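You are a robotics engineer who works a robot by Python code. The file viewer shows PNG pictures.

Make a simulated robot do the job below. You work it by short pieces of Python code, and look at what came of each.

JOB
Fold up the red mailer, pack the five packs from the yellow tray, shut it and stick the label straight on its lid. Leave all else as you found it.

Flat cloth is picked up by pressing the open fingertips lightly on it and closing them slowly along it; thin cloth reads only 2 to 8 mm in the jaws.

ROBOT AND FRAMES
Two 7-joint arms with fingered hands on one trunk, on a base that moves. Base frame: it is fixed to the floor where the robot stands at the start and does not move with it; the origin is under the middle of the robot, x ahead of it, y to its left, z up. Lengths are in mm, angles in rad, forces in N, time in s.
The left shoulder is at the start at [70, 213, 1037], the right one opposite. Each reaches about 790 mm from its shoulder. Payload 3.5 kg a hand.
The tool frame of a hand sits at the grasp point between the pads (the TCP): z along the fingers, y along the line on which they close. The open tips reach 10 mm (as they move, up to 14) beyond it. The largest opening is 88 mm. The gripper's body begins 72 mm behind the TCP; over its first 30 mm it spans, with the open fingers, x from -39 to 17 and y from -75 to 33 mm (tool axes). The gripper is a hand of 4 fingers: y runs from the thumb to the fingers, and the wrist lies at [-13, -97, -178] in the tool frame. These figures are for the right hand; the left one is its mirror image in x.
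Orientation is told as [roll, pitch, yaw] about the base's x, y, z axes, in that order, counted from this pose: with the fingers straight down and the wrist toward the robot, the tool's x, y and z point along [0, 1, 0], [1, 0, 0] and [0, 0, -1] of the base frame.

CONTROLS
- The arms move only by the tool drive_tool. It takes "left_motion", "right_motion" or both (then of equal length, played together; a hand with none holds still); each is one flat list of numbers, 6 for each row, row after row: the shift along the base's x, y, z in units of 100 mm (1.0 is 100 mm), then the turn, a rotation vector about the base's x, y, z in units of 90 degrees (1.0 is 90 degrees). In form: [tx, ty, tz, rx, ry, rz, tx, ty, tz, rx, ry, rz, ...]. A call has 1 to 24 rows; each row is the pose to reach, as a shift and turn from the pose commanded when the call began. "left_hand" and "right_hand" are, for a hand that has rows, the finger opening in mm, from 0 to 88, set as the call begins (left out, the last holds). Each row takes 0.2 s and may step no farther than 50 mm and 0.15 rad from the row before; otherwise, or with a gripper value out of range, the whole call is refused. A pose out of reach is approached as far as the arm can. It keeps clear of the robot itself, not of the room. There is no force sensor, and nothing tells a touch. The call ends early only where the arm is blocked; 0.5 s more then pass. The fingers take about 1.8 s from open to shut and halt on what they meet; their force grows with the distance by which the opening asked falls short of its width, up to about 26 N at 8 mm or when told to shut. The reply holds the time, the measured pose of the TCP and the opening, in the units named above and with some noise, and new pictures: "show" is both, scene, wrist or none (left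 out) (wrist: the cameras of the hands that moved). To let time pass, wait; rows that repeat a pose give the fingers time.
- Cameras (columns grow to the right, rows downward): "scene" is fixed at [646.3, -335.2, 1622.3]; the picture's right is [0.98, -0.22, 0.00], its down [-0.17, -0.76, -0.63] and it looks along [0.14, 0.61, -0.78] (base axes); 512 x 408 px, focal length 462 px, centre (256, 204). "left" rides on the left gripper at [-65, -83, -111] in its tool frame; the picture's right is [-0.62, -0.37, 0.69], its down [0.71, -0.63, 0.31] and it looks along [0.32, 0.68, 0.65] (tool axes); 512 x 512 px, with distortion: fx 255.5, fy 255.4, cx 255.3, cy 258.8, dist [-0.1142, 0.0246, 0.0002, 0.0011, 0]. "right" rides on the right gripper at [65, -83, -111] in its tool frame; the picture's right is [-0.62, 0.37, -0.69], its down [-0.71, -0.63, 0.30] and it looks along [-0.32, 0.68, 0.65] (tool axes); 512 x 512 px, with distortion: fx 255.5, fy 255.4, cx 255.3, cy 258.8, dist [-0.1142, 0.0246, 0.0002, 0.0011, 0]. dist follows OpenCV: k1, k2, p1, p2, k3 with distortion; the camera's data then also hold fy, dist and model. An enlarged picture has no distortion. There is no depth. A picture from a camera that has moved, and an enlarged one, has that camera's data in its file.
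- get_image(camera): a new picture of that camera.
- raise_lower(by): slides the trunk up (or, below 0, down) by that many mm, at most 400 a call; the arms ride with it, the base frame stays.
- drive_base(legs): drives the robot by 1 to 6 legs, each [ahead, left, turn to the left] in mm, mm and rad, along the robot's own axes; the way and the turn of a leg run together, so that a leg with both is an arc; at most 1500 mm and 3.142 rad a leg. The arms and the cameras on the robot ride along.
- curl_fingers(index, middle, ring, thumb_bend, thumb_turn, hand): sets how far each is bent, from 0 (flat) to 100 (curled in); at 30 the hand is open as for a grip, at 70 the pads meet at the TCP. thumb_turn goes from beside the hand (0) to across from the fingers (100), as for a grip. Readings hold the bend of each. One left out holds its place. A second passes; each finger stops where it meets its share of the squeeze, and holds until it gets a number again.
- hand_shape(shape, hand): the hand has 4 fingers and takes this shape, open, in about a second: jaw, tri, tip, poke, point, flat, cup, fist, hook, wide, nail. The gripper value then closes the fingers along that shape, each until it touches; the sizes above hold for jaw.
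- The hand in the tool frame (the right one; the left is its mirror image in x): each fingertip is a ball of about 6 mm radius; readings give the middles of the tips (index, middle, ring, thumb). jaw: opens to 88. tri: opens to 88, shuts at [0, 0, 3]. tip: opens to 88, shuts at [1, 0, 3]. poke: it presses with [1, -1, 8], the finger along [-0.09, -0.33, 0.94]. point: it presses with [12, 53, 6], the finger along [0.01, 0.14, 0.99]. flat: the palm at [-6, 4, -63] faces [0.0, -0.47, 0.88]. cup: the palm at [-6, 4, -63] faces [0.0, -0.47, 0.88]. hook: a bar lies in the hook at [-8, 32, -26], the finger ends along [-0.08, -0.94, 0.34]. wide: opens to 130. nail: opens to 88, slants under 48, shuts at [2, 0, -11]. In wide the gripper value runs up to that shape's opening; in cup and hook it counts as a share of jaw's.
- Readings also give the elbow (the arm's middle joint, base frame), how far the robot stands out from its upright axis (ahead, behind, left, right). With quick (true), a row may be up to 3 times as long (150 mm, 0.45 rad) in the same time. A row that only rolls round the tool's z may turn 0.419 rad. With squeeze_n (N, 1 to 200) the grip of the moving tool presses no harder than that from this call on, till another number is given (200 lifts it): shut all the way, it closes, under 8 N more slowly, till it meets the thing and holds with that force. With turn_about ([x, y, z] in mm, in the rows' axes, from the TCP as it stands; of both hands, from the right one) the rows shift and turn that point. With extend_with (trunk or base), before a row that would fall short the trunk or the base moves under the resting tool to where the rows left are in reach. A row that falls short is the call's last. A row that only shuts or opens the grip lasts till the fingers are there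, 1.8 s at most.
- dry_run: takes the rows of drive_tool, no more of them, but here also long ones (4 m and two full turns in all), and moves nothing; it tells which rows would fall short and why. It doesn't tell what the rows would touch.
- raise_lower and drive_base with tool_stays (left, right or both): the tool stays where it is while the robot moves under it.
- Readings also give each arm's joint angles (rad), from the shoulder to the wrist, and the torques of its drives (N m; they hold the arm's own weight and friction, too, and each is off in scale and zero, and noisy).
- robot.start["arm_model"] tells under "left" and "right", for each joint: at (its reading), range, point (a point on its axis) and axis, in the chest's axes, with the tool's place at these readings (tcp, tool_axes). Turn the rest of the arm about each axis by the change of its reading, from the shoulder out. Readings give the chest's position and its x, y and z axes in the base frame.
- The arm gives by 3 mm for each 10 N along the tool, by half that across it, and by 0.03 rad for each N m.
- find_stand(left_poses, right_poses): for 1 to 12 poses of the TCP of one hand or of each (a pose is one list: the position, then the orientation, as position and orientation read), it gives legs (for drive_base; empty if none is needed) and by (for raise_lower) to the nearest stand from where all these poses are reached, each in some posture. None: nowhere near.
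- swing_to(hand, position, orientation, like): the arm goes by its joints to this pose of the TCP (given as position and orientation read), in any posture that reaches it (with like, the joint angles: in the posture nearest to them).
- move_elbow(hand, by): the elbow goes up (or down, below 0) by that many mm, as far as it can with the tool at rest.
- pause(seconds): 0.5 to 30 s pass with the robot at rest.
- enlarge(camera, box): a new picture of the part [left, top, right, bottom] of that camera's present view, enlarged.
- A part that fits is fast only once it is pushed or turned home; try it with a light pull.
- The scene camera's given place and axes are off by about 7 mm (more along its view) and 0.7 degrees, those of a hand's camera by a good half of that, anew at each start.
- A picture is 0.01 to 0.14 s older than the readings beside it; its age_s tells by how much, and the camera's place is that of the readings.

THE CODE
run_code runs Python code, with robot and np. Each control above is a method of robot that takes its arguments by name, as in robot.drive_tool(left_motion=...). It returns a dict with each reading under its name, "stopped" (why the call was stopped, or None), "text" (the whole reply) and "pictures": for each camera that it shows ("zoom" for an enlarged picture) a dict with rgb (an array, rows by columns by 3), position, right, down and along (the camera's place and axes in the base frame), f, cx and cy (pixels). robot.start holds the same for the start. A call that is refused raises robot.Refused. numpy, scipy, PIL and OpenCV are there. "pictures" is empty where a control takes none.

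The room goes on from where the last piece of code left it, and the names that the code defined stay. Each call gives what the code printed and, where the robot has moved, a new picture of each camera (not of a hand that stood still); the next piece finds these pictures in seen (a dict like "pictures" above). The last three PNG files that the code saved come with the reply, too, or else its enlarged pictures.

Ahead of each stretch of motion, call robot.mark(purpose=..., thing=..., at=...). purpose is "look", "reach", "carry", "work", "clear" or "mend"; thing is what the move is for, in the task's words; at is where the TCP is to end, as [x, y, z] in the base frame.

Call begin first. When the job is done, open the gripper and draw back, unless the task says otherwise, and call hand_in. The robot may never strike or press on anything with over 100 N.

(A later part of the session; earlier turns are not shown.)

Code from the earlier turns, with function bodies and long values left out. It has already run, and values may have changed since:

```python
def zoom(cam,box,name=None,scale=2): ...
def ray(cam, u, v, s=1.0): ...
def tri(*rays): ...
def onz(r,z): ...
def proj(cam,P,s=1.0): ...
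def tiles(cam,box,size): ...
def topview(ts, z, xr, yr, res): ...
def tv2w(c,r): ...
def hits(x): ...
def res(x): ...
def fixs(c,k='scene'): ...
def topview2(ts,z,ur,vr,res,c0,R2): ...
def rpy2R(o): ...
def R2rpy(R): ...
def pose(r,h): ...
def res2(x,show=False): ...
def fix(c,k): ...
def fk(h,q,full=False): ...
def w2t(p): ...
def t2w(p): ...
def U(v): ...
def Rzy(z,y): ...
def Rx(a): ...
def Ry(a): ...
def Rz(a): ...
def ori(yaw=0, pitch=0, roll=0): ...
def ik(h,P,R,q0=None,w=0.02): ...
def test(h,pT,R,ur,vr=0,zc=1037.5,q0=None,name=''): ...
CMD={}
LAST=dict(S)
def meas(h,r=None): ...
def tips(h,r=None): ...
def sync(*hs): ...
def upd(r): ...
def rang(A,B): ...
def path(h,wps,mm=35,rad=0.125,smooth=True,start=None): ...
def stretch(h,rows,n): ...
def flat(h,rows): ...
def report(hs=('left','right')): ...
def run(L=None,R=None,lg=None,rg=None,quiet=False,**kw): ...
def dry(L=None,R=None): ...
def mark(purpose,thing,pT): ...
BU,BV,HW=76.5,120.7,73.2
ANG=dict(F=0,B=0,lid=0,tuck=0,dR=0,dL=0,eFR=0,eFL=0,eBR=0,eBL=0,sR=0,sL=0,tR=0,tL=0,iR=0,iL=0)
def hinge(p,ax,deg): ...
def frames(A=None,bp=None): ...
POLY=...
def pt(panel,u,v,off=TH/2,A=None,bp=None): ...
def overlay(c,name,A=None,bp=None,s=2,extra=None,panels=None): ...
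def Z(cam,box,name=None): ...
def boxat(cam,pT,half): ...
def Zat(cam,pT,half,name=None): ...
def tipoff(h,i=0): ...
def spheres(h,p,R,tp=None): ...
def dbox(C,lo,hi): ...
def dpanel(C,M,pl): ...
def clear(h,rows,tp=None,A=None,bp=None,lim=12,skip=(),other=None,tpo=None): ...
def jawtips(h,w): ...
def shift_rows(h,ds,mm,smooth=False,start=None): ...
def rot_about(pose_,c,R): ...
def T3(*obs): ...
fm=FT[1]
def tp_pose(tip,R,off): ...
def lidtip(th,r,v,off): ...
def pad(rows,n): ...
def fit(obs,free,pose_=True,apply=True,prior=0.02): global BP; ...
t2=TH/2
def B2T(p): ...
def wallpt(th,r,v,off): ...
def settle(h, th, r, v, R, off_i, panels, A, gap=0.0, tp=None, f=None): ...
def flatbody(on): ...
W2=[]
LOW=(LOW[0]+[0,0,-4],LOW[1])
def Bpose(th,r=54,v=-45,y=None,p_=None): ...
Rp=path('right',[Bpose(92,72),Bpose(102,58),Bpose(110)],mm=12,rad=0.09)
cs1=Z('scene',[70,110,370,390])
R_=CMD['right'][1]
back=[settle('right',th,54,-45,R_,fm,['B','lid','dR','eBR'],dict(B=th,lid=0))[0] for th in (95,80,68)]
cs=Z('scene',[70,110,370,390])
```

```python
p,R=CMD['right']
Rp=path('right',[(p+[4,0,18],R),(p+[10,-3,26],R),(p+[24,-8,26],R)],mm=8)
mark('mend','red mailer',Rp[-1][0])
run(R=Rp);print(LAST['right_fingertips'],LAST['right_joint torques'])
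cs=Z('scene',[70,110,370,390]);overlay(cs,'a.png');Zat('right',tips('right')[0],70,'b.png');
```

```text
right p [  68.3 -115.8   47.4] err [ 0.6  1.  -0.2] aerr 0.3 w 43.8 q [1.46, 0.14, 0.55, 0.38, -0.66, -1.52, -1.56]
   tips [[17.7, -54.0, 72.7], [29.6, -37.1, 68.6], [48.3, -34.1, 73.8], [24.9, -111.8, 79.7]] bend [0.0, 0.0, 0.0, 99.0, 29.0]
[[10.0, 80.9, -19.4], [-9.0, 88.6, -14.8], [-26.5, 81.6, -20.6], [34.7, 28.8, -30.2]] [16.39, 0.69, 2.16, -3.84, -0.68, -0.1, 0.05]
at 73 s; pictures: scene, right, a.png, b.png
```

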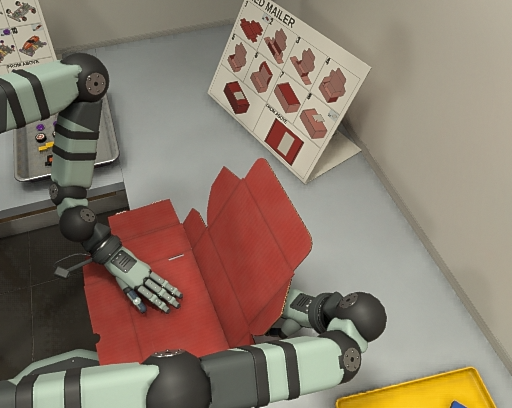

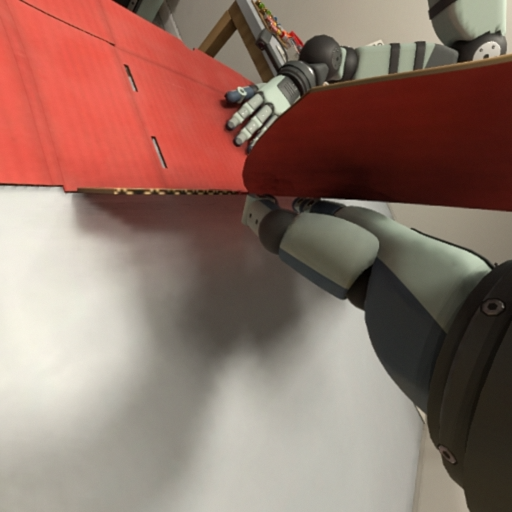

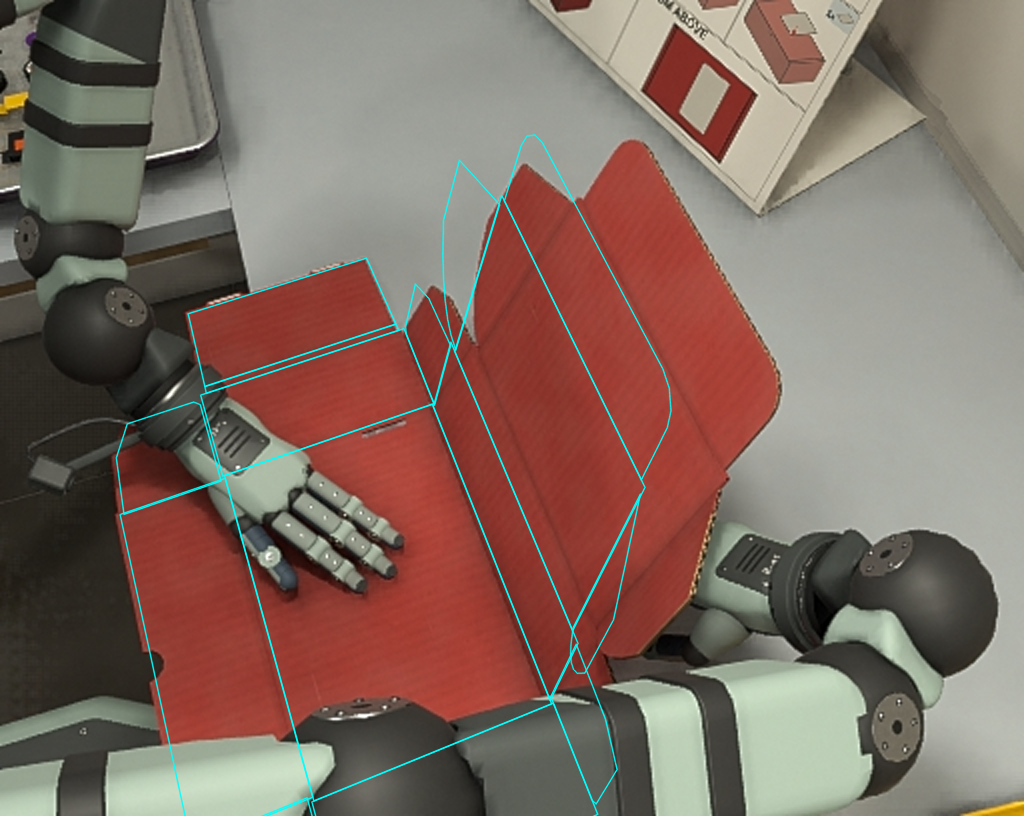

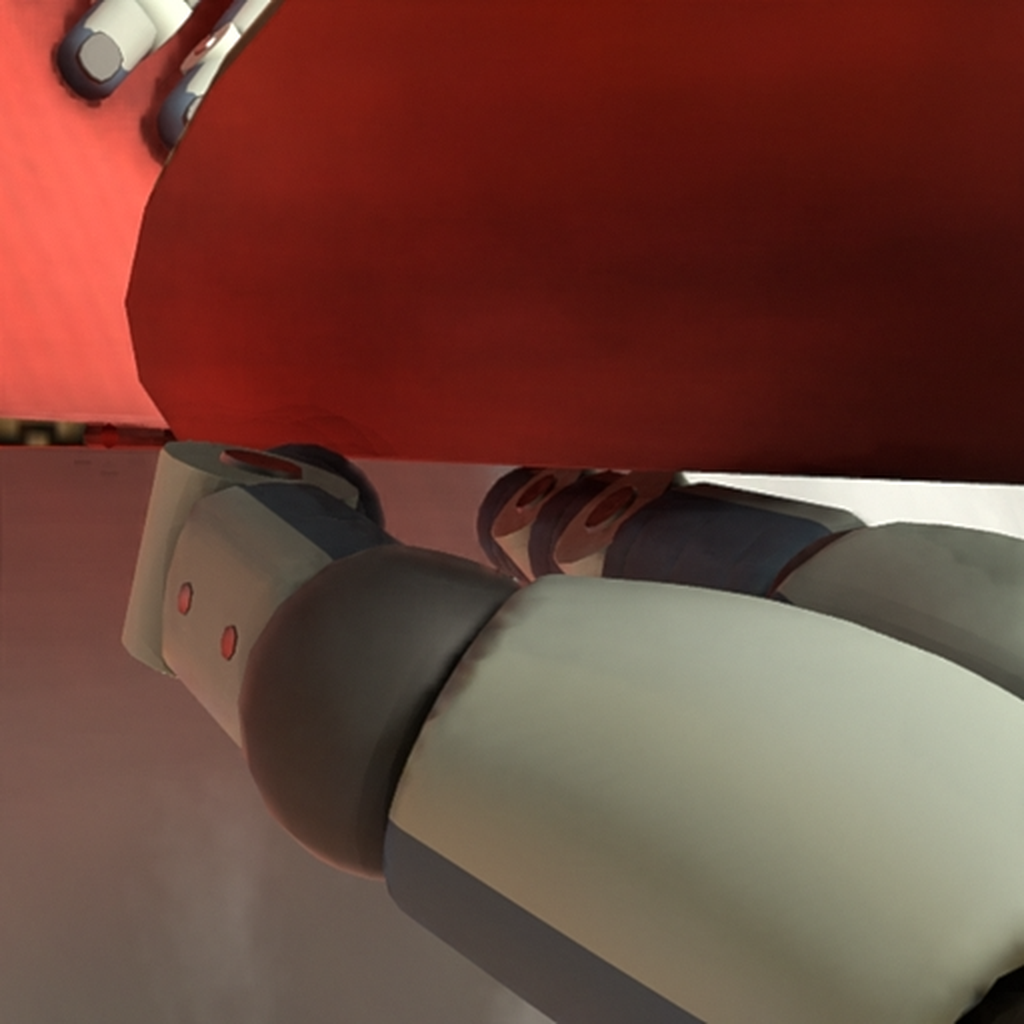

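```python
fit([(cs,('dL',270,173),(525,165)),(cs,('eBL',131.7,190),(432,287)),(cs,('lid',298.7,-109.8),(727,478)),(cs,('lid',298.7,109.8),(578,199)),(cs,('dR',270,-173),(718,487)),(cs,('dR',214.5,-173),(693,597))],['B','lid','dR'],pose_=False)
C,rr,N=spheres('right',*meas('right'));F=frames()
for k in ('B','lid','dR','eBR'):
    d=dpanel(C,F[k],POLY[k])-rr;j=np.argsort(d)[:4];print(k,[(N[i],round(float(d[i]),1)) for i in j])
Zat('left',[0,-110,80],80,'a.png');
```

```text
dL 270 173 14.5;   eBL 131.7 190 3.8;   lid 298.7 -109.8 18.2;   lid 298.7 109.8 19.5;   dR 270 -173 39.0;   dR 214.5 -173 36.8;
pose [-115.9    6.4    4.1] {'B': 62.2, 'lid': -15.0, 'dR': 54.1}
B [('i1', 12.5), ('i0.8', 19.3), ('t1', 20.1), ('m1', 24.4)]
lid [('i0.33', -1.6), ('i0.6', -0.8), ('i0.8', -0.0), ('palm', 1.6)]
dR [('i0.33', -1.1), ('palm', 2.0), ('k1', 6.2), ('k2', 9.5)]
eBR [('t1', 21.3), ('t0.8', 28.6), ('t0.6', 37.1), ('i0.6', 37.7)]
at 73 s; pictures: a.png
```

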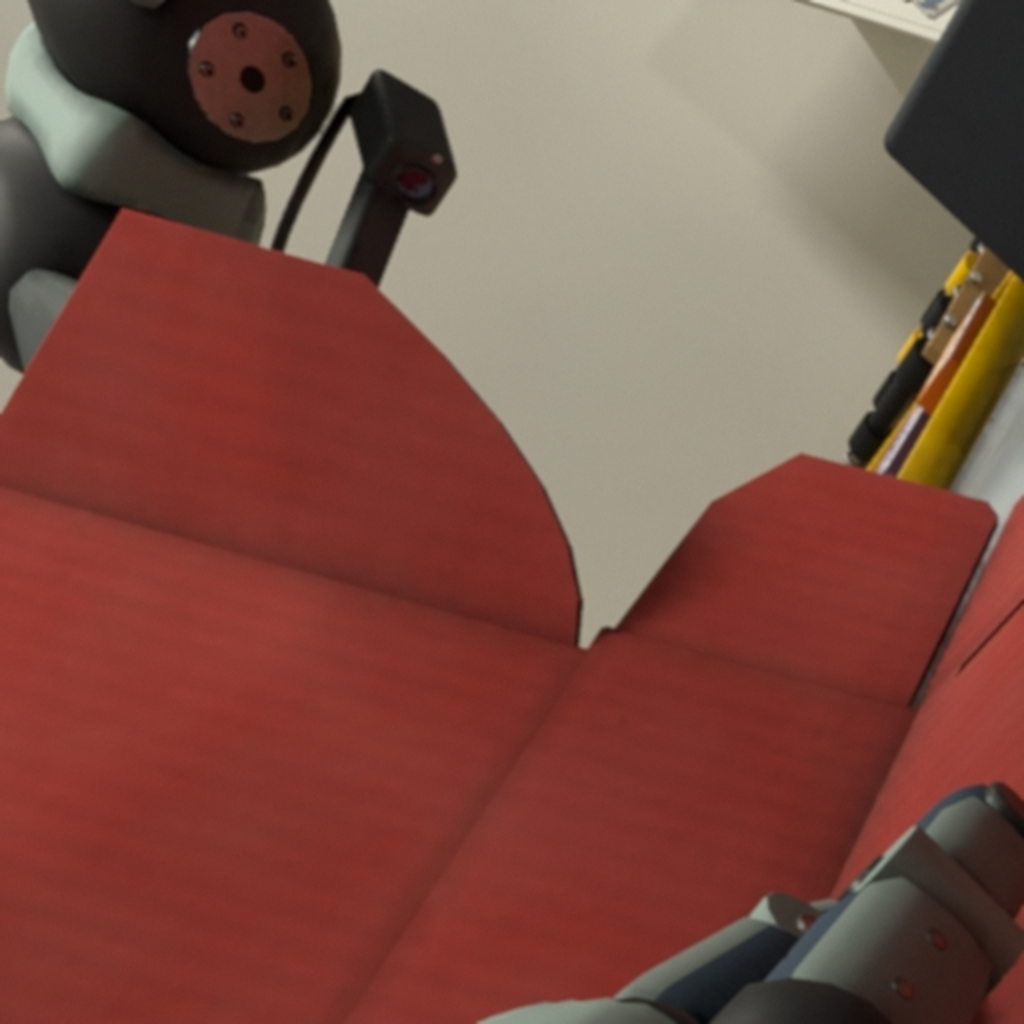

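```python
cl=Zat('left',[0,-110,80],80)
ANG.update(B=60,lid=0,dR=32)
fit([(cs,('dL',270,173),(525,165)),(cs,('eBL',131.7,190),(432,287)),(cs,('lid',298.7,-109.8),(727,478)),(cs,('lid',298.7,109.8),(578,199)),(cs,('dR',270,-173),(693,597)),
(cl,('dR',270,-173),(123,208)),(cl,('dR',214.5,-173),(366,274)),(cl,('lid',152,-109),(582,648)),(cl,('eBR',131.7,-190),(801,454))],['B','lid','dR'],pose_=False)
C,rr,N=spheres('right',*meas('right'));F=frames()
for k in ('B','lid','dR','eBR'):
    d=dpanel(C,F[k],POLY[k])-rr;j=np.argsort(d)[:4];print(k,[(N[i],round(float(d[i]),1)) for i in j])
Z('right',[230,170,330,270],'a.png');
```

```text
dL 270 173 3.6;   eBL 131.7 190 3.8;   lid 298.7 -109.8 1.2;   lid 298.7 109.8 2.4;   dR 270 -173 1.7;   dR 270 -173 2.9;   dR 214.5 -173 2.1;   lid 152 -109 2.8;   eBR 131.7 -190 2.6;
pose [-115.9    6.4    4.1] {'B': 62.2, 'lid': -4.6, 'dR': 33.4}
B [('i1', 12.4), ('i0.8', 19.3), ('t1', 20.1), ('m1', 24.3)]
lid [('i0.8', 4.6), ('i1', 4.7), ('i0.6', 5.4), ('i0.33', 6.8)]
dR [('i0.33', 7.1), ('t1', 12.2), ('palm', 13.0), ('k1', 13.6)]
eBR [('t1', 21.3), ('t0.8', 28.6), ('t0.6', 37.1), ('i0.6', 37.7)]
at 73 s; pictures: a.png
```

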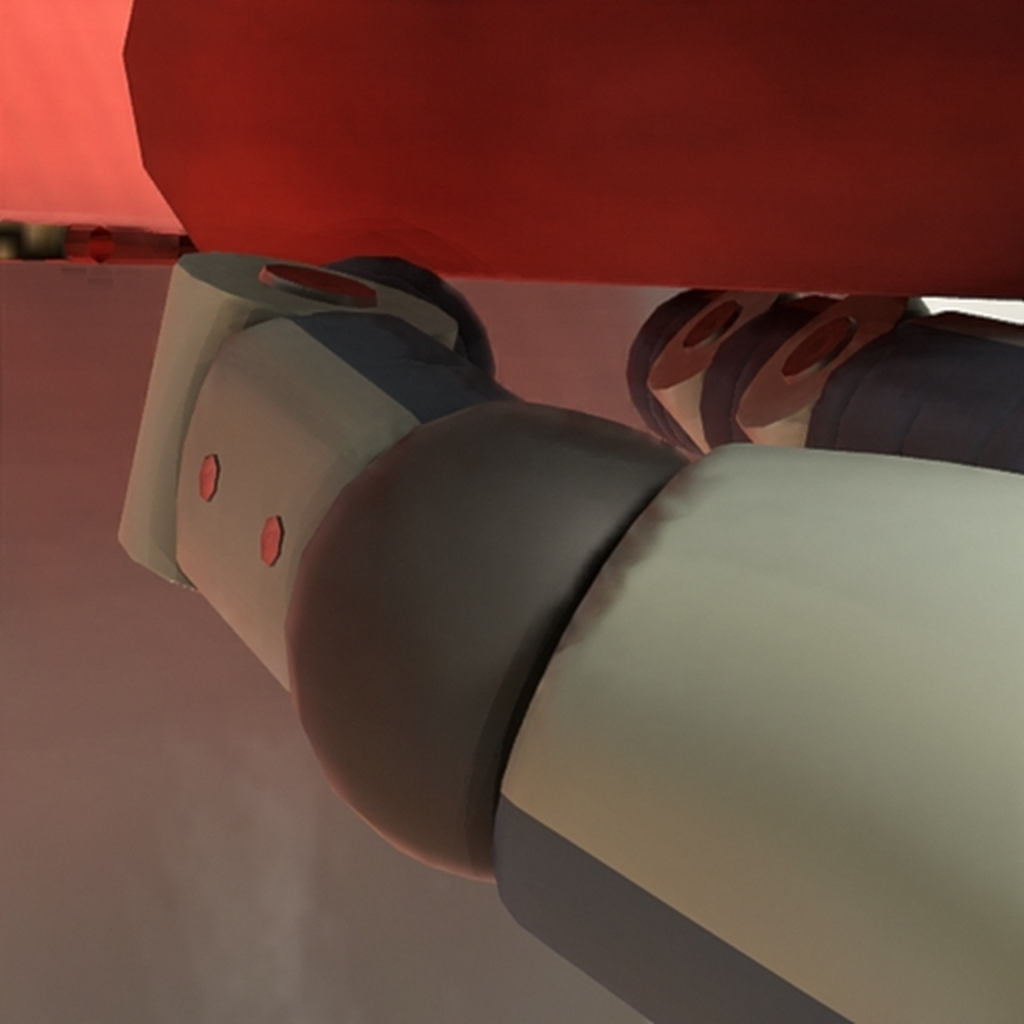

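```python
fi=np.array([9.5,80,-19.])
def Bpose(th,r=57,v=-50,gap=0,R=None):
    y=np.interp(th,[60,80,95,110,135],[110,113,118,120,116]);p_=np.interp(th,[60,80,95,110,135],[16,16,10,4,-6])
    return settle('right',th,r,v,ori(y,p_) if R is None else R,fi,['B','lid','dR','eBR'],dict(B=th,lid=0),gap=gap)[0]
ths=[70,82,95,108,120,131]
Ws=[Bpose(62,gap=5)]+[Bpose(t,gap=-2 if t>80 else 0) for t in ths]
for t,w in zip([62]+ths,Ws): clear('right',[w],A=dict(B=t,lid=0),lim=8,other=LOW,tpo=LAST['left_fingertips'])
Rp=path('right',Ws,mm=12,rad=0.09);dry(R=Rp)
clear('left',[meas('left')],A=dict(B=131,lid=0),lim=30,skip=('base','table','F'))
mark('work','red mailer',Rp[-1][0])
run(R=Rp);print(LAST['right_joint torques'],LAST['right_fingertips'])
cs1=Z('scene',[40,110,340,390]);overlay(cs1,'a.png',A=dict(B=131,lid=0))
```

```text
right 1 rows; near: {'B': (7.1, 't0.8', 0), 'eBR': (4.6, 't0.33', 0)}
right 1 rows; near: {'B': (-0.4, 't1', 0), 'eBR': (-0.2, 't0.8', 0)}
right 1 rows; near: {'B': (-2.4, 't1', 0), 'eBR': (-0.7, 't0.8', 0)}
right 1 rows; near: {'B': (-2.3, 't1', 0), 'lid': (6.1, 't0.8', 0), 'dR': (7.8, 't0.8', 0), 'eBR': (1.3, 't0.8', 0)}
right 1 rows; near: {'B': (-2.2, 'i1', 0), 'lid': (5.0, 't1', 0), 'dR': (6.9, 't1', 0), 'eBR': (5.0, 't1', 0)}
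right 1 rows; near: {'B': (-2.1, 'i1', 0), 'lid': (3.8, 't1', 0), 'dR': (5.3, 't1', 0), 'eBR': (6.8, 't1', 0)}
right 1 rows; near: {'B': (-2.0, 'i1', 0), 'lid': (5.4, 't1', 0), 'dR': (6.3, 't1', 0)}
12 rows: every row is in reach
right fingertips at the last pose, as now bent (base frame): [[630.0, 43.0, 831.0], [642.0, 60.0, 826.0], [661.0, 64.0, 831.0], [637.0, -13.0, 846.0]]
left 1 rows; near: {'B': (29.8, 'r1', 0), 'eFL': (25.6, 'fl1', 0), 'sL': (25.7, 'fl1', 0)}
right p [ -23.2 -108.3   36.7] err [1.1 0.4 1.8] aerr 0.7 w 51.6 q [1.94, -0.15, -0.3, 1.37, -1.08, -0.56, -1.42]
   tips [[-66.1, -37.0, 53.3], [-54.3, -24.0, 45.2], [-35.7, -22.2, 51.4], [-68.2, -101.5, 70.5]] bend [0.0, 0.0, 0.0, 96.0, 28.0]
[13.37, 0.54, -0.83, -2.64, -0.71, -0.53, -0.07] [[7.3, 81.5, -22.4], [-9.0, 88.6, -14.8], [-26.5, 81.6, -20.6], [37.6, 23.4, -35.4]]
at 76 s; pictures: scene, right, a.png
```

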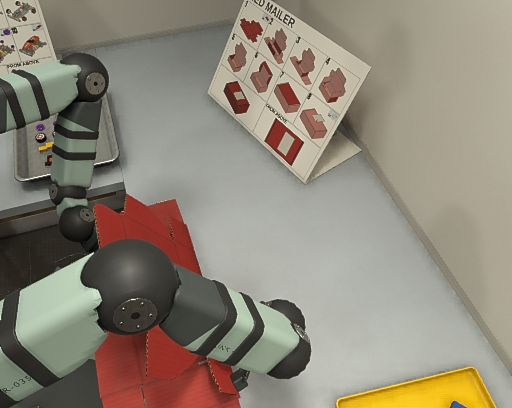

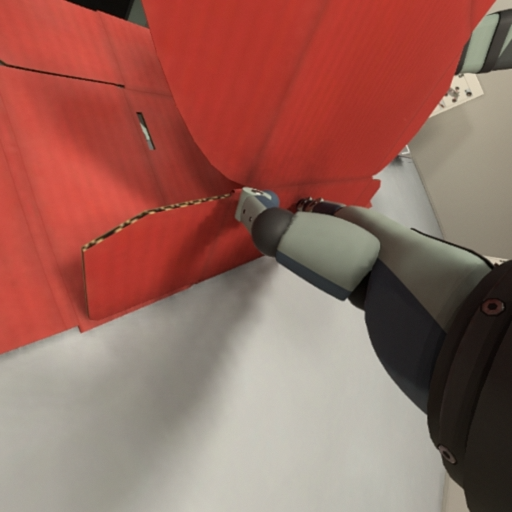

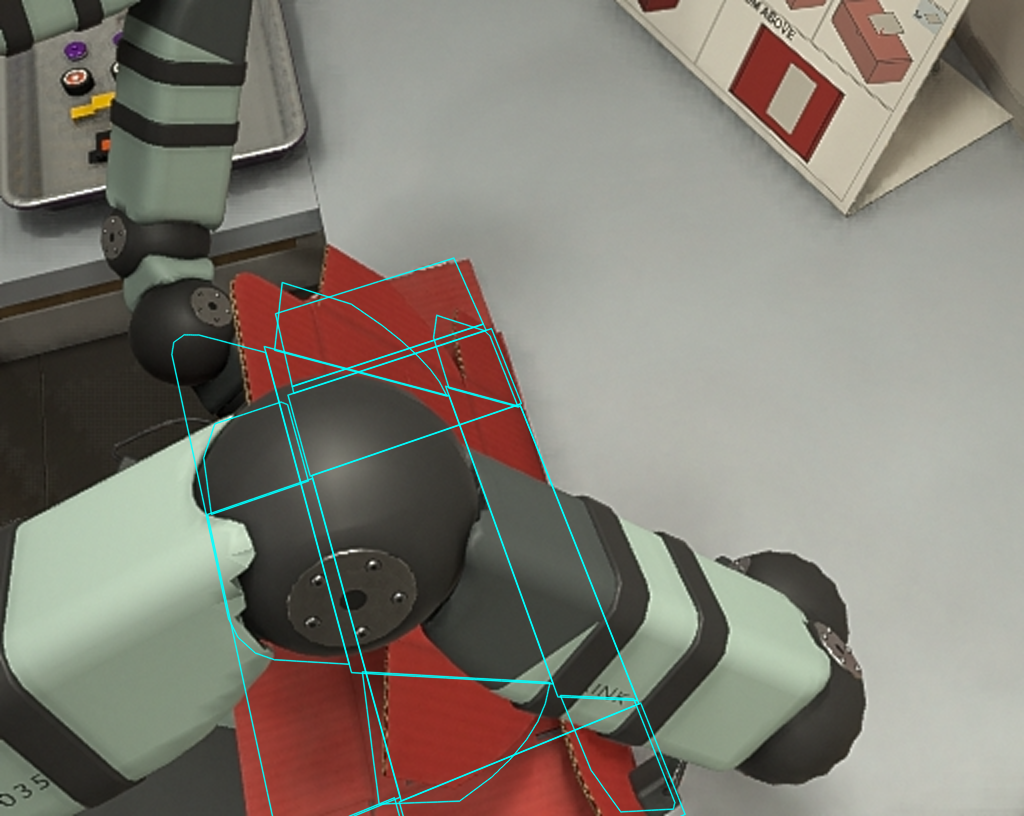

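```python
cr=Z('right',[0,40,400,440],'a.png')
ANG.update(B=124,lid=0)
fit([(cs1,('dL',270,173),(328,244)),(cs1,('iL',70.8,271.6),(470,260),t2),(cs1,('dR',270,-173),(383,776)),(cs1,('sL',77.7,194),(502,331),t2),(cs1,('eBL',131.7,190),(458,317))],['B','lid'],apply=False)
```

```text
dL 270 173 1.9;   iL 70.8 271.6 0.7;   dR 270 -173 0.7;   sL 77.7 194 1.7;   eBL 131.7 190 4.3;
pose [-122.6    3.2    0.1] {'B': 122.8, 'lid': -4.6}
at 76 s; pictures: a.png
```

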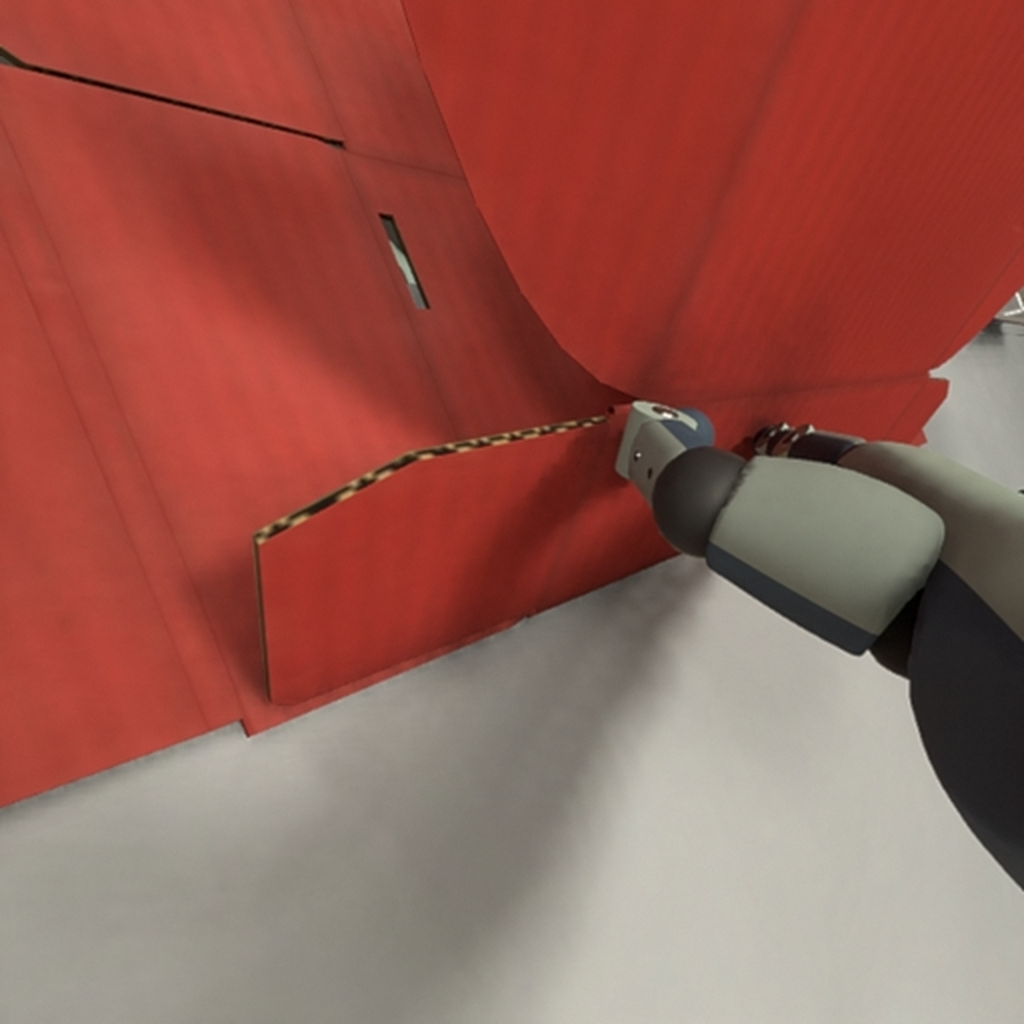

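```python
fit([(cs1,('dL',270,173),(328,244)),(cs1,('iL',70.8,271.6),(470,260),t2),(cs1,('dR',270,-173),(383,776)),(cs1,('sL',77.7,194),(502,331),t2),(cs1,('eBL',131.7,190),(458,317)),
(cr,('base',-40.5,-114.2),(404,261),t2),(cr,('sR',77.7,-194),(247,735),t2),(cr,('eBR',131.7,-190),(258,539)),(cr,('eBR',144,-164.5),(415,457)),(cr,('eBR',83.7,-190),(270,698))],['B','lid','eBR','dR'])
print(LAST['left_joint torques']);report(['left'])
```

```text
dL 270 173 1.6;   iL 70.8 271.6 0.7;   dR 270 -173 0.0;   sL 77.7 194 1.1;   eBL 131.7 190 4.9;   base -40.5 -114.2 1.2;   sR 77.7 -194 1.0;   eBR 131.7 -190 0.7;   eBR 144 -164.5 1.2;   eBR 83.7 -190 1.0;
pose [-121.8    3.6    0.3] {'B': 121.8, 'lid': -2.9, 'eBR': -0.8, 'dR': 34.8}
[10.14, 0.54, 0.13, 0.36, 0.2, 1.12, 0.22]
left p [-165.3   66.1  -34.7] err [ 0.2 -0.7  1.5] aerr 1.6 w 0.1 q [1.51, 0.52, 0.26, 2.25, -0.93, 0.64, -2.05]
   tips [[-127.7, 5.1, 8.2], [-106.3, 9.3, 6.1], [-96.0, 26.6, 9.3], [-168.9, 18.5, 17.7]] bend [0.0, 0.0, 0.0, 70.0, 0.0]
at 76 s; pictures: none, as the robot has not moved
```

```python
LOW=(LOW[0]+[0,0,-3],LOW[1])
p,R=CMD['right']
ti_=tips('right')[0];print((ti_-B2T([BU,0,0]))[[0,2]],np.hypot(*(ti_-B2T([BU,0,0]))[[0,2]]))
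c=B2T([BU,0,1]);v0=ti_-c
def arcd(deg,shr): 
    w=Ry(-deg)@v0;w[[0,2]]*=shr;return w-v0
Rp=[CMD['right']]+path('right',[(p+arcd(5,0.98),R),(p+arcd(11,0.95),R)],mm=4)
mark('work','red mailer',Rp[-1][0])
run(L=pad([LOW],len(Rp)),R=Rp);print(LAST['right_joint torques'],LAST['left_joint torques'])
cs1=Z('scene',[40,110,340,390]);overlay(cs1,'a.png',A=dict(B=132));cr=Z('right',[0,40,400,440]);overlay(cr,'b.png',A=dict(B=132))
```

```text
[-20.8  53.3] 57.186335225161045
left p [-166.5   64.7  -36.8] err [-1.1 -2.1  2.4] aerr 2.0 w 80.8 q [1.5, 0.52, 0.26, 2.24, -0.94, 0.63, -2.05]
   tips [[-129.2, 3.9, 6.6], [-108.1, 8.2, 4.7], [-97.5, 25.4, 7.7], [-170.5, 17.3, 15.8]] bend [0.0, 0.0, 0.0, 70.0, 0.0]
right p [ -33.5 -107.    29.9] err [-1.1  1.7  2.3] aerr 0.7 w 51.2 q [1.94, -0.17, -0.32, 1.41, -1.07, -0.53, -1.44]
   tips [[-76.6, -35.8, 46.8], [-64.9, -22.8, 38.7], [-46.2, -20.9, 44.9], [-78.5, -100.4, 63.8]] bend [0.0, 0.0, 0.0, 94.0, 28.0]
[13.06, 0.97, -0.81, -2.37, -0.69, -0.57, -0.05] [9.34, 1.32, 0.77, -0.3, 0.11, 1.19, 0.17]
at 77 s; pictures: scene, right, left, a.png, b.png
```

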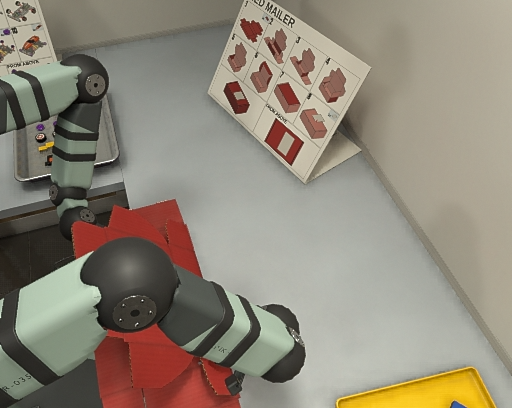

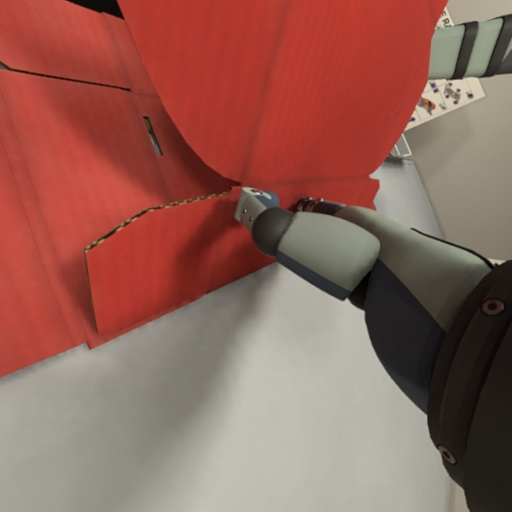

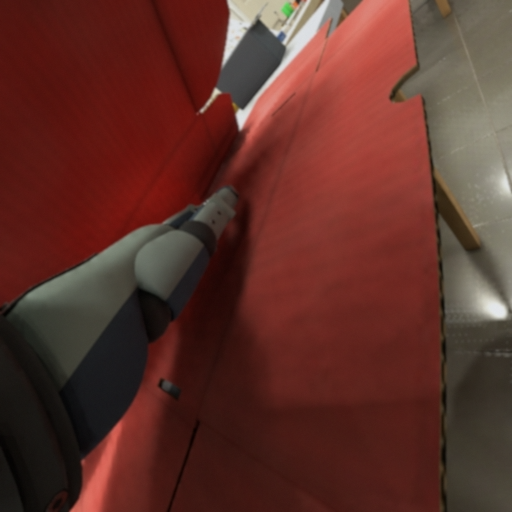

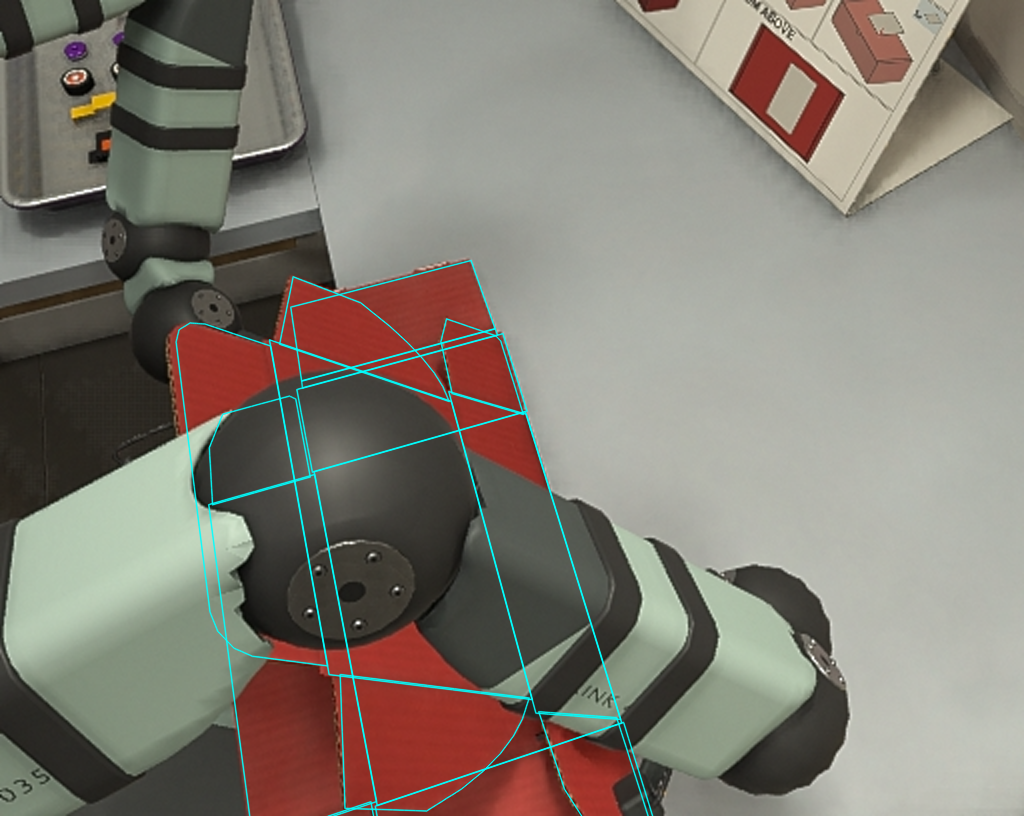

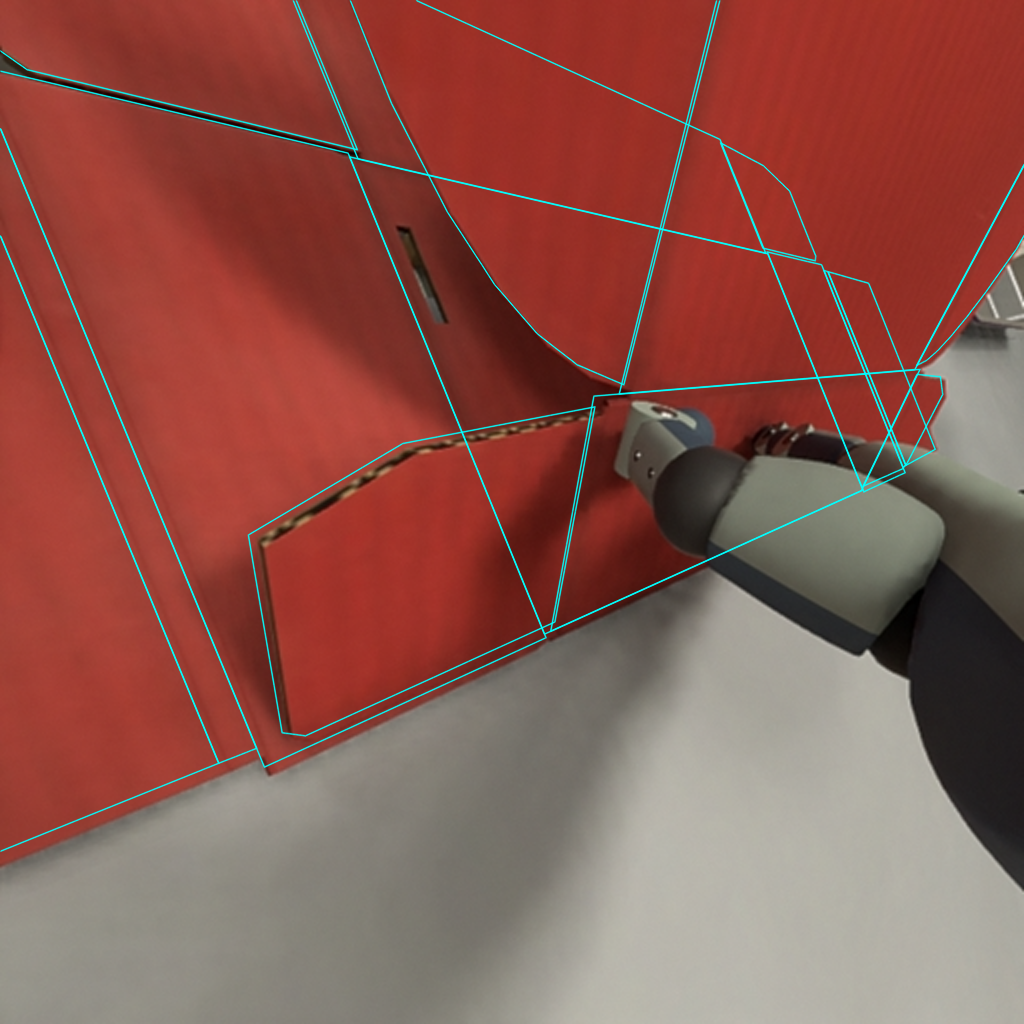

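```python
p,R=CMD['right'];ti_=tips('right')[0];c=B2T([BU,0,1]);v0=ti_-c
Rp=path('right',[(p+arcd(-15,1.02),R),(p+arcd(-32,1.04),R),(p+arcd(-50,1.08),R),(p+arcd(-60,1.15),R)],mm=13)
clear('right',Rp[-1:],A=dict(B=80),lim=10)
mark('clear','red mailer',Rp[-1][0])
run(R=Rp);print(LAST['right_joint torques'])
cs=Z('scene',[70,110,370,390]);overlay(cs,'a.png',A=dict(B=88));cr=Z('right',[0,40,400,440]);overlay(cr,'b.png',A=dict(B=88))
```

```text
right 1 rows; near: {'B': (6.2, 't1', 0), 'lid': (5.9, 't1', 0), 'dR': (6.2, 't1', 0)}
right p [  27.8 -107.3   38.9] err [ 1.3  1.4 -0.4] aerr 0.2 w 48.9 q [1.8, -0.02, -0.17, 0.99, -1.07, -0.8, -1.26]
   tips [[-17.9, -37.1, 52.4], [-4.1, -23.2, 47.1], [14.5, -21.3, 53.4], [-16.6, -98.2, 74.3]] bend [0.0, 0.0, 0.0, 100.0, 28.0]
[15.75, 0.62, 0.48, -3.83, -0.79, 0.07, 0.03]
at 80 s; pictures: scene, right, a.png, b.png
```

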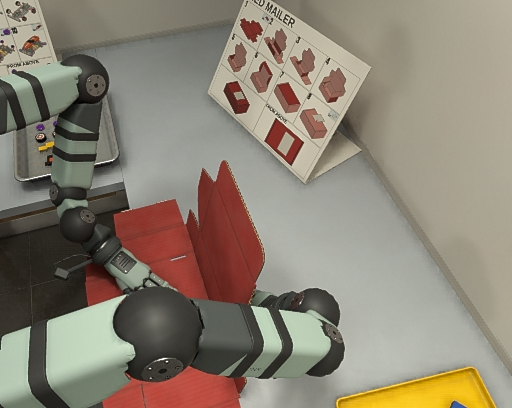

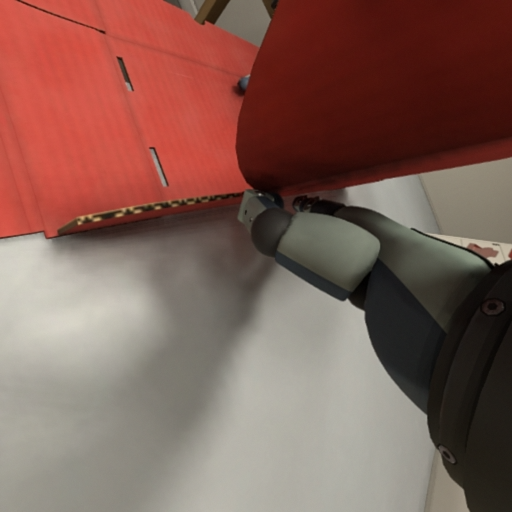

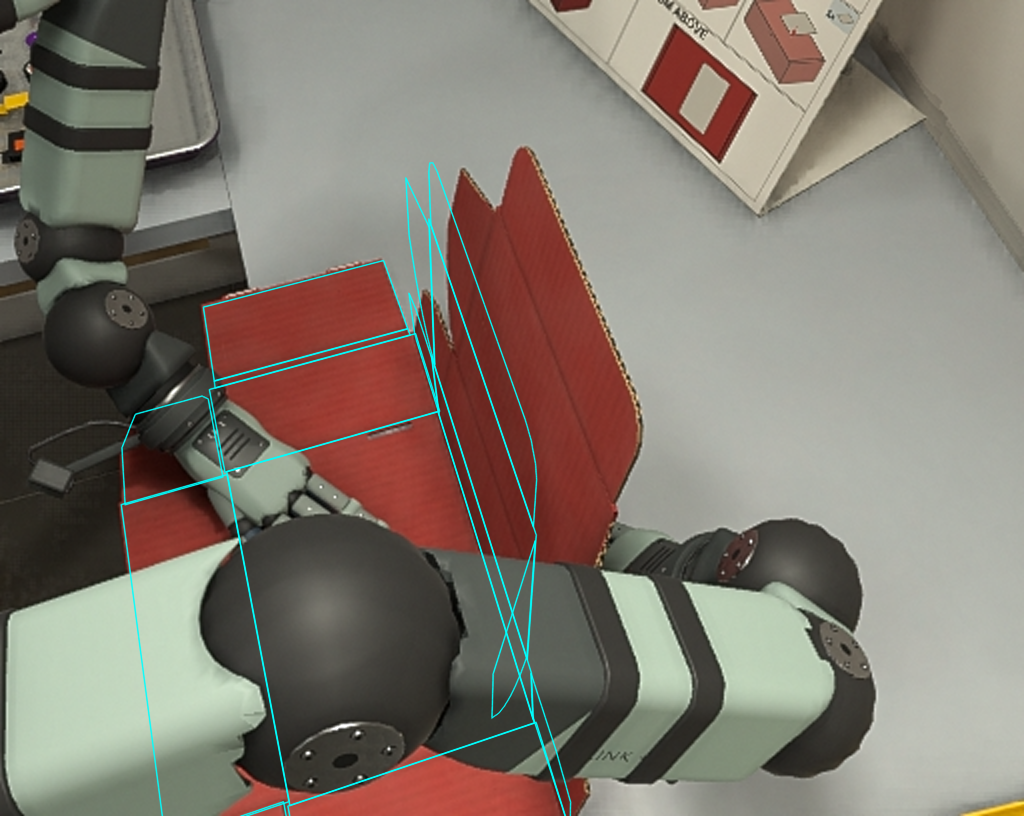

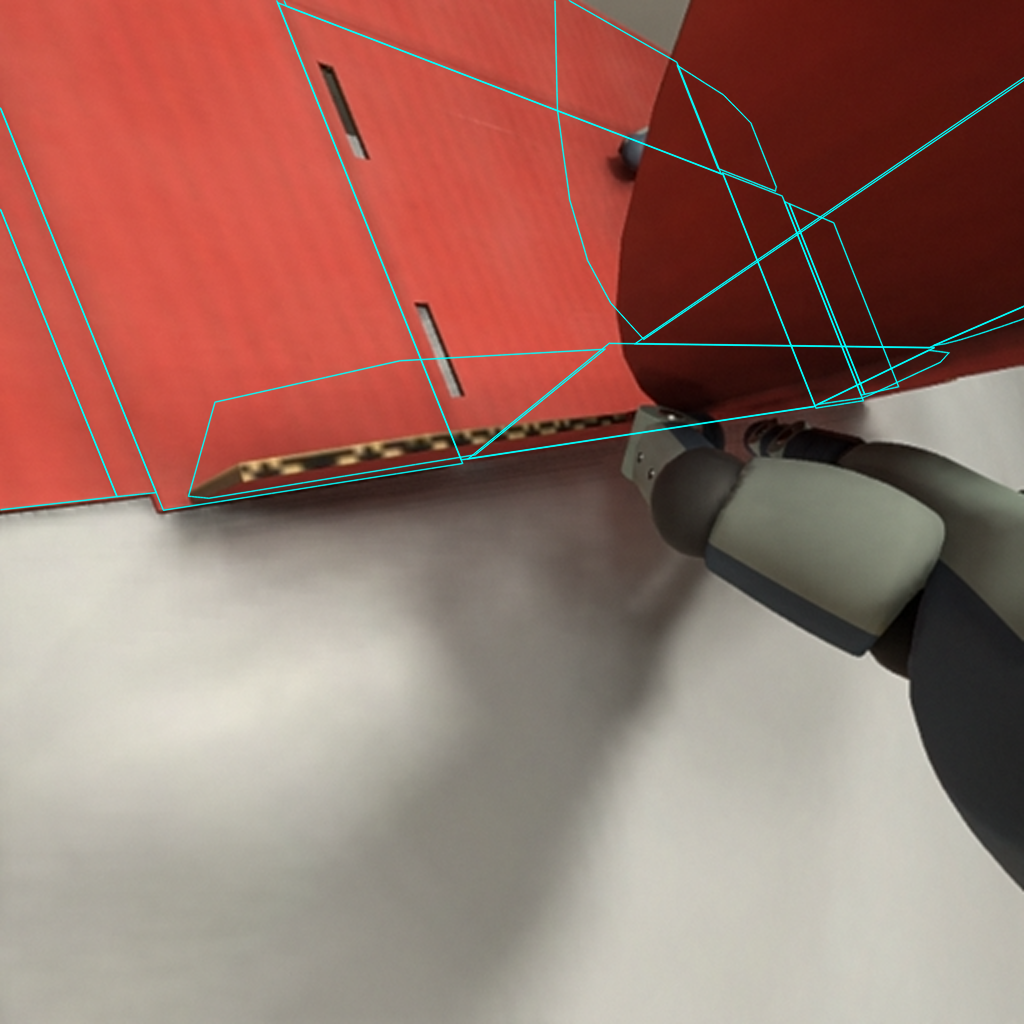

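```python
ANG.update(B=76)
fit([(cs,('dL',270,173),(462,170)),(cs,('eBL',131.7,190),(425,291)),(cs,('lid',298.7,-109.8),(616,512)),(cs,('lid',298.7,109.8),(496,208)),(cs,('iL',70.8,271.6),(383,260),t2),(cs,('iL',-70.8,271.6),(204,305),t2),
(cr,('base',-40.5,-114.2),(344,111),t2),(cr,('base',40.5,-114.2),(440,349),t2),(cr,('sR',77.7,-194),(160,513),t2),(cr,('eBR',131.7,-190),(243,472))],['B','lid'])
clear('right',[meas('right')],lim=15);print(LAST['right_fingertips'])
Z('right',[230,165,330,265],'a.png');
```

```text
dL 270 173 0.2;   eBL 131.7 190 1.0;   lid 298.7 -109.8 2.1;   lid 298.7 109.8 0.8;   iL 70.8 271.6 0.9;   iL -70.8 271.6 0.9;   base -40.5 -114.2 1.0;   base 40.5 -114.2 0.7;   sR 77.7 -194 1.2;   eBR 131.7 -190 0.4;
pose [-121.5    3.8    0.3] {'B': 76.0, 'lid': -1.3}
right 1 rows; near: {'B': (3.3, 't1', 0), 'lid': (2.2, 't1', 0), 'dR': (2.7, 't0.8', 0), 'eBR': (11.8, 't1', 0)}
[[9.5, 82.0, -19.6], [-9.0, 88.6, -14.8], [-26.5, 81.6, -20.6], [35.7, 25.3, -37.3]]
at 80 s; pictures: a.png
```

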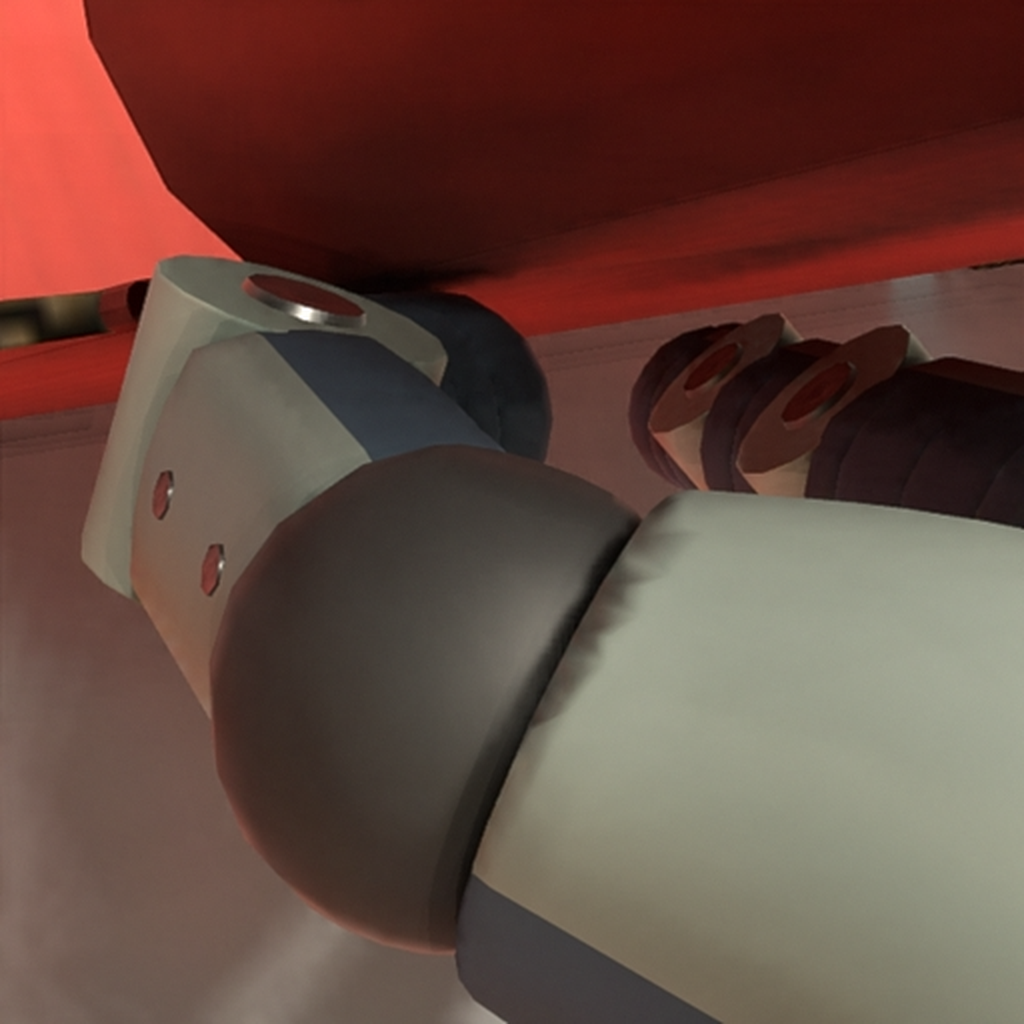

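```python
Rp=shift_rows('right',[[14,0,-3]],8)
mark('clear','red mailer',Rp[-1][0])
run(R=Rp)
cs=Z('scene',[70,110,370,390]);overlay(cs,'a.png');Z('right',[230,165,330,265],'b.png');
```

```text
right p [  40.  -108.2   36.1] err [-0.5  0.5 -0.2] aerr 0.2 w 48.8 q [1.73, 0.02, -0.09, 0.85, -1.05, -0.89, -1.23]
   tips [[-5.6, -38.0, 49.6], [8.2, -24.2, 44.3], [26.7, -22.2, 50.6], [-4.4, -99.1, 71.5]] bend [0.0, 0.0, 0.0, 100.0, 28.0]
at 81 s; pictures: scene, right, a.png, b.png
```

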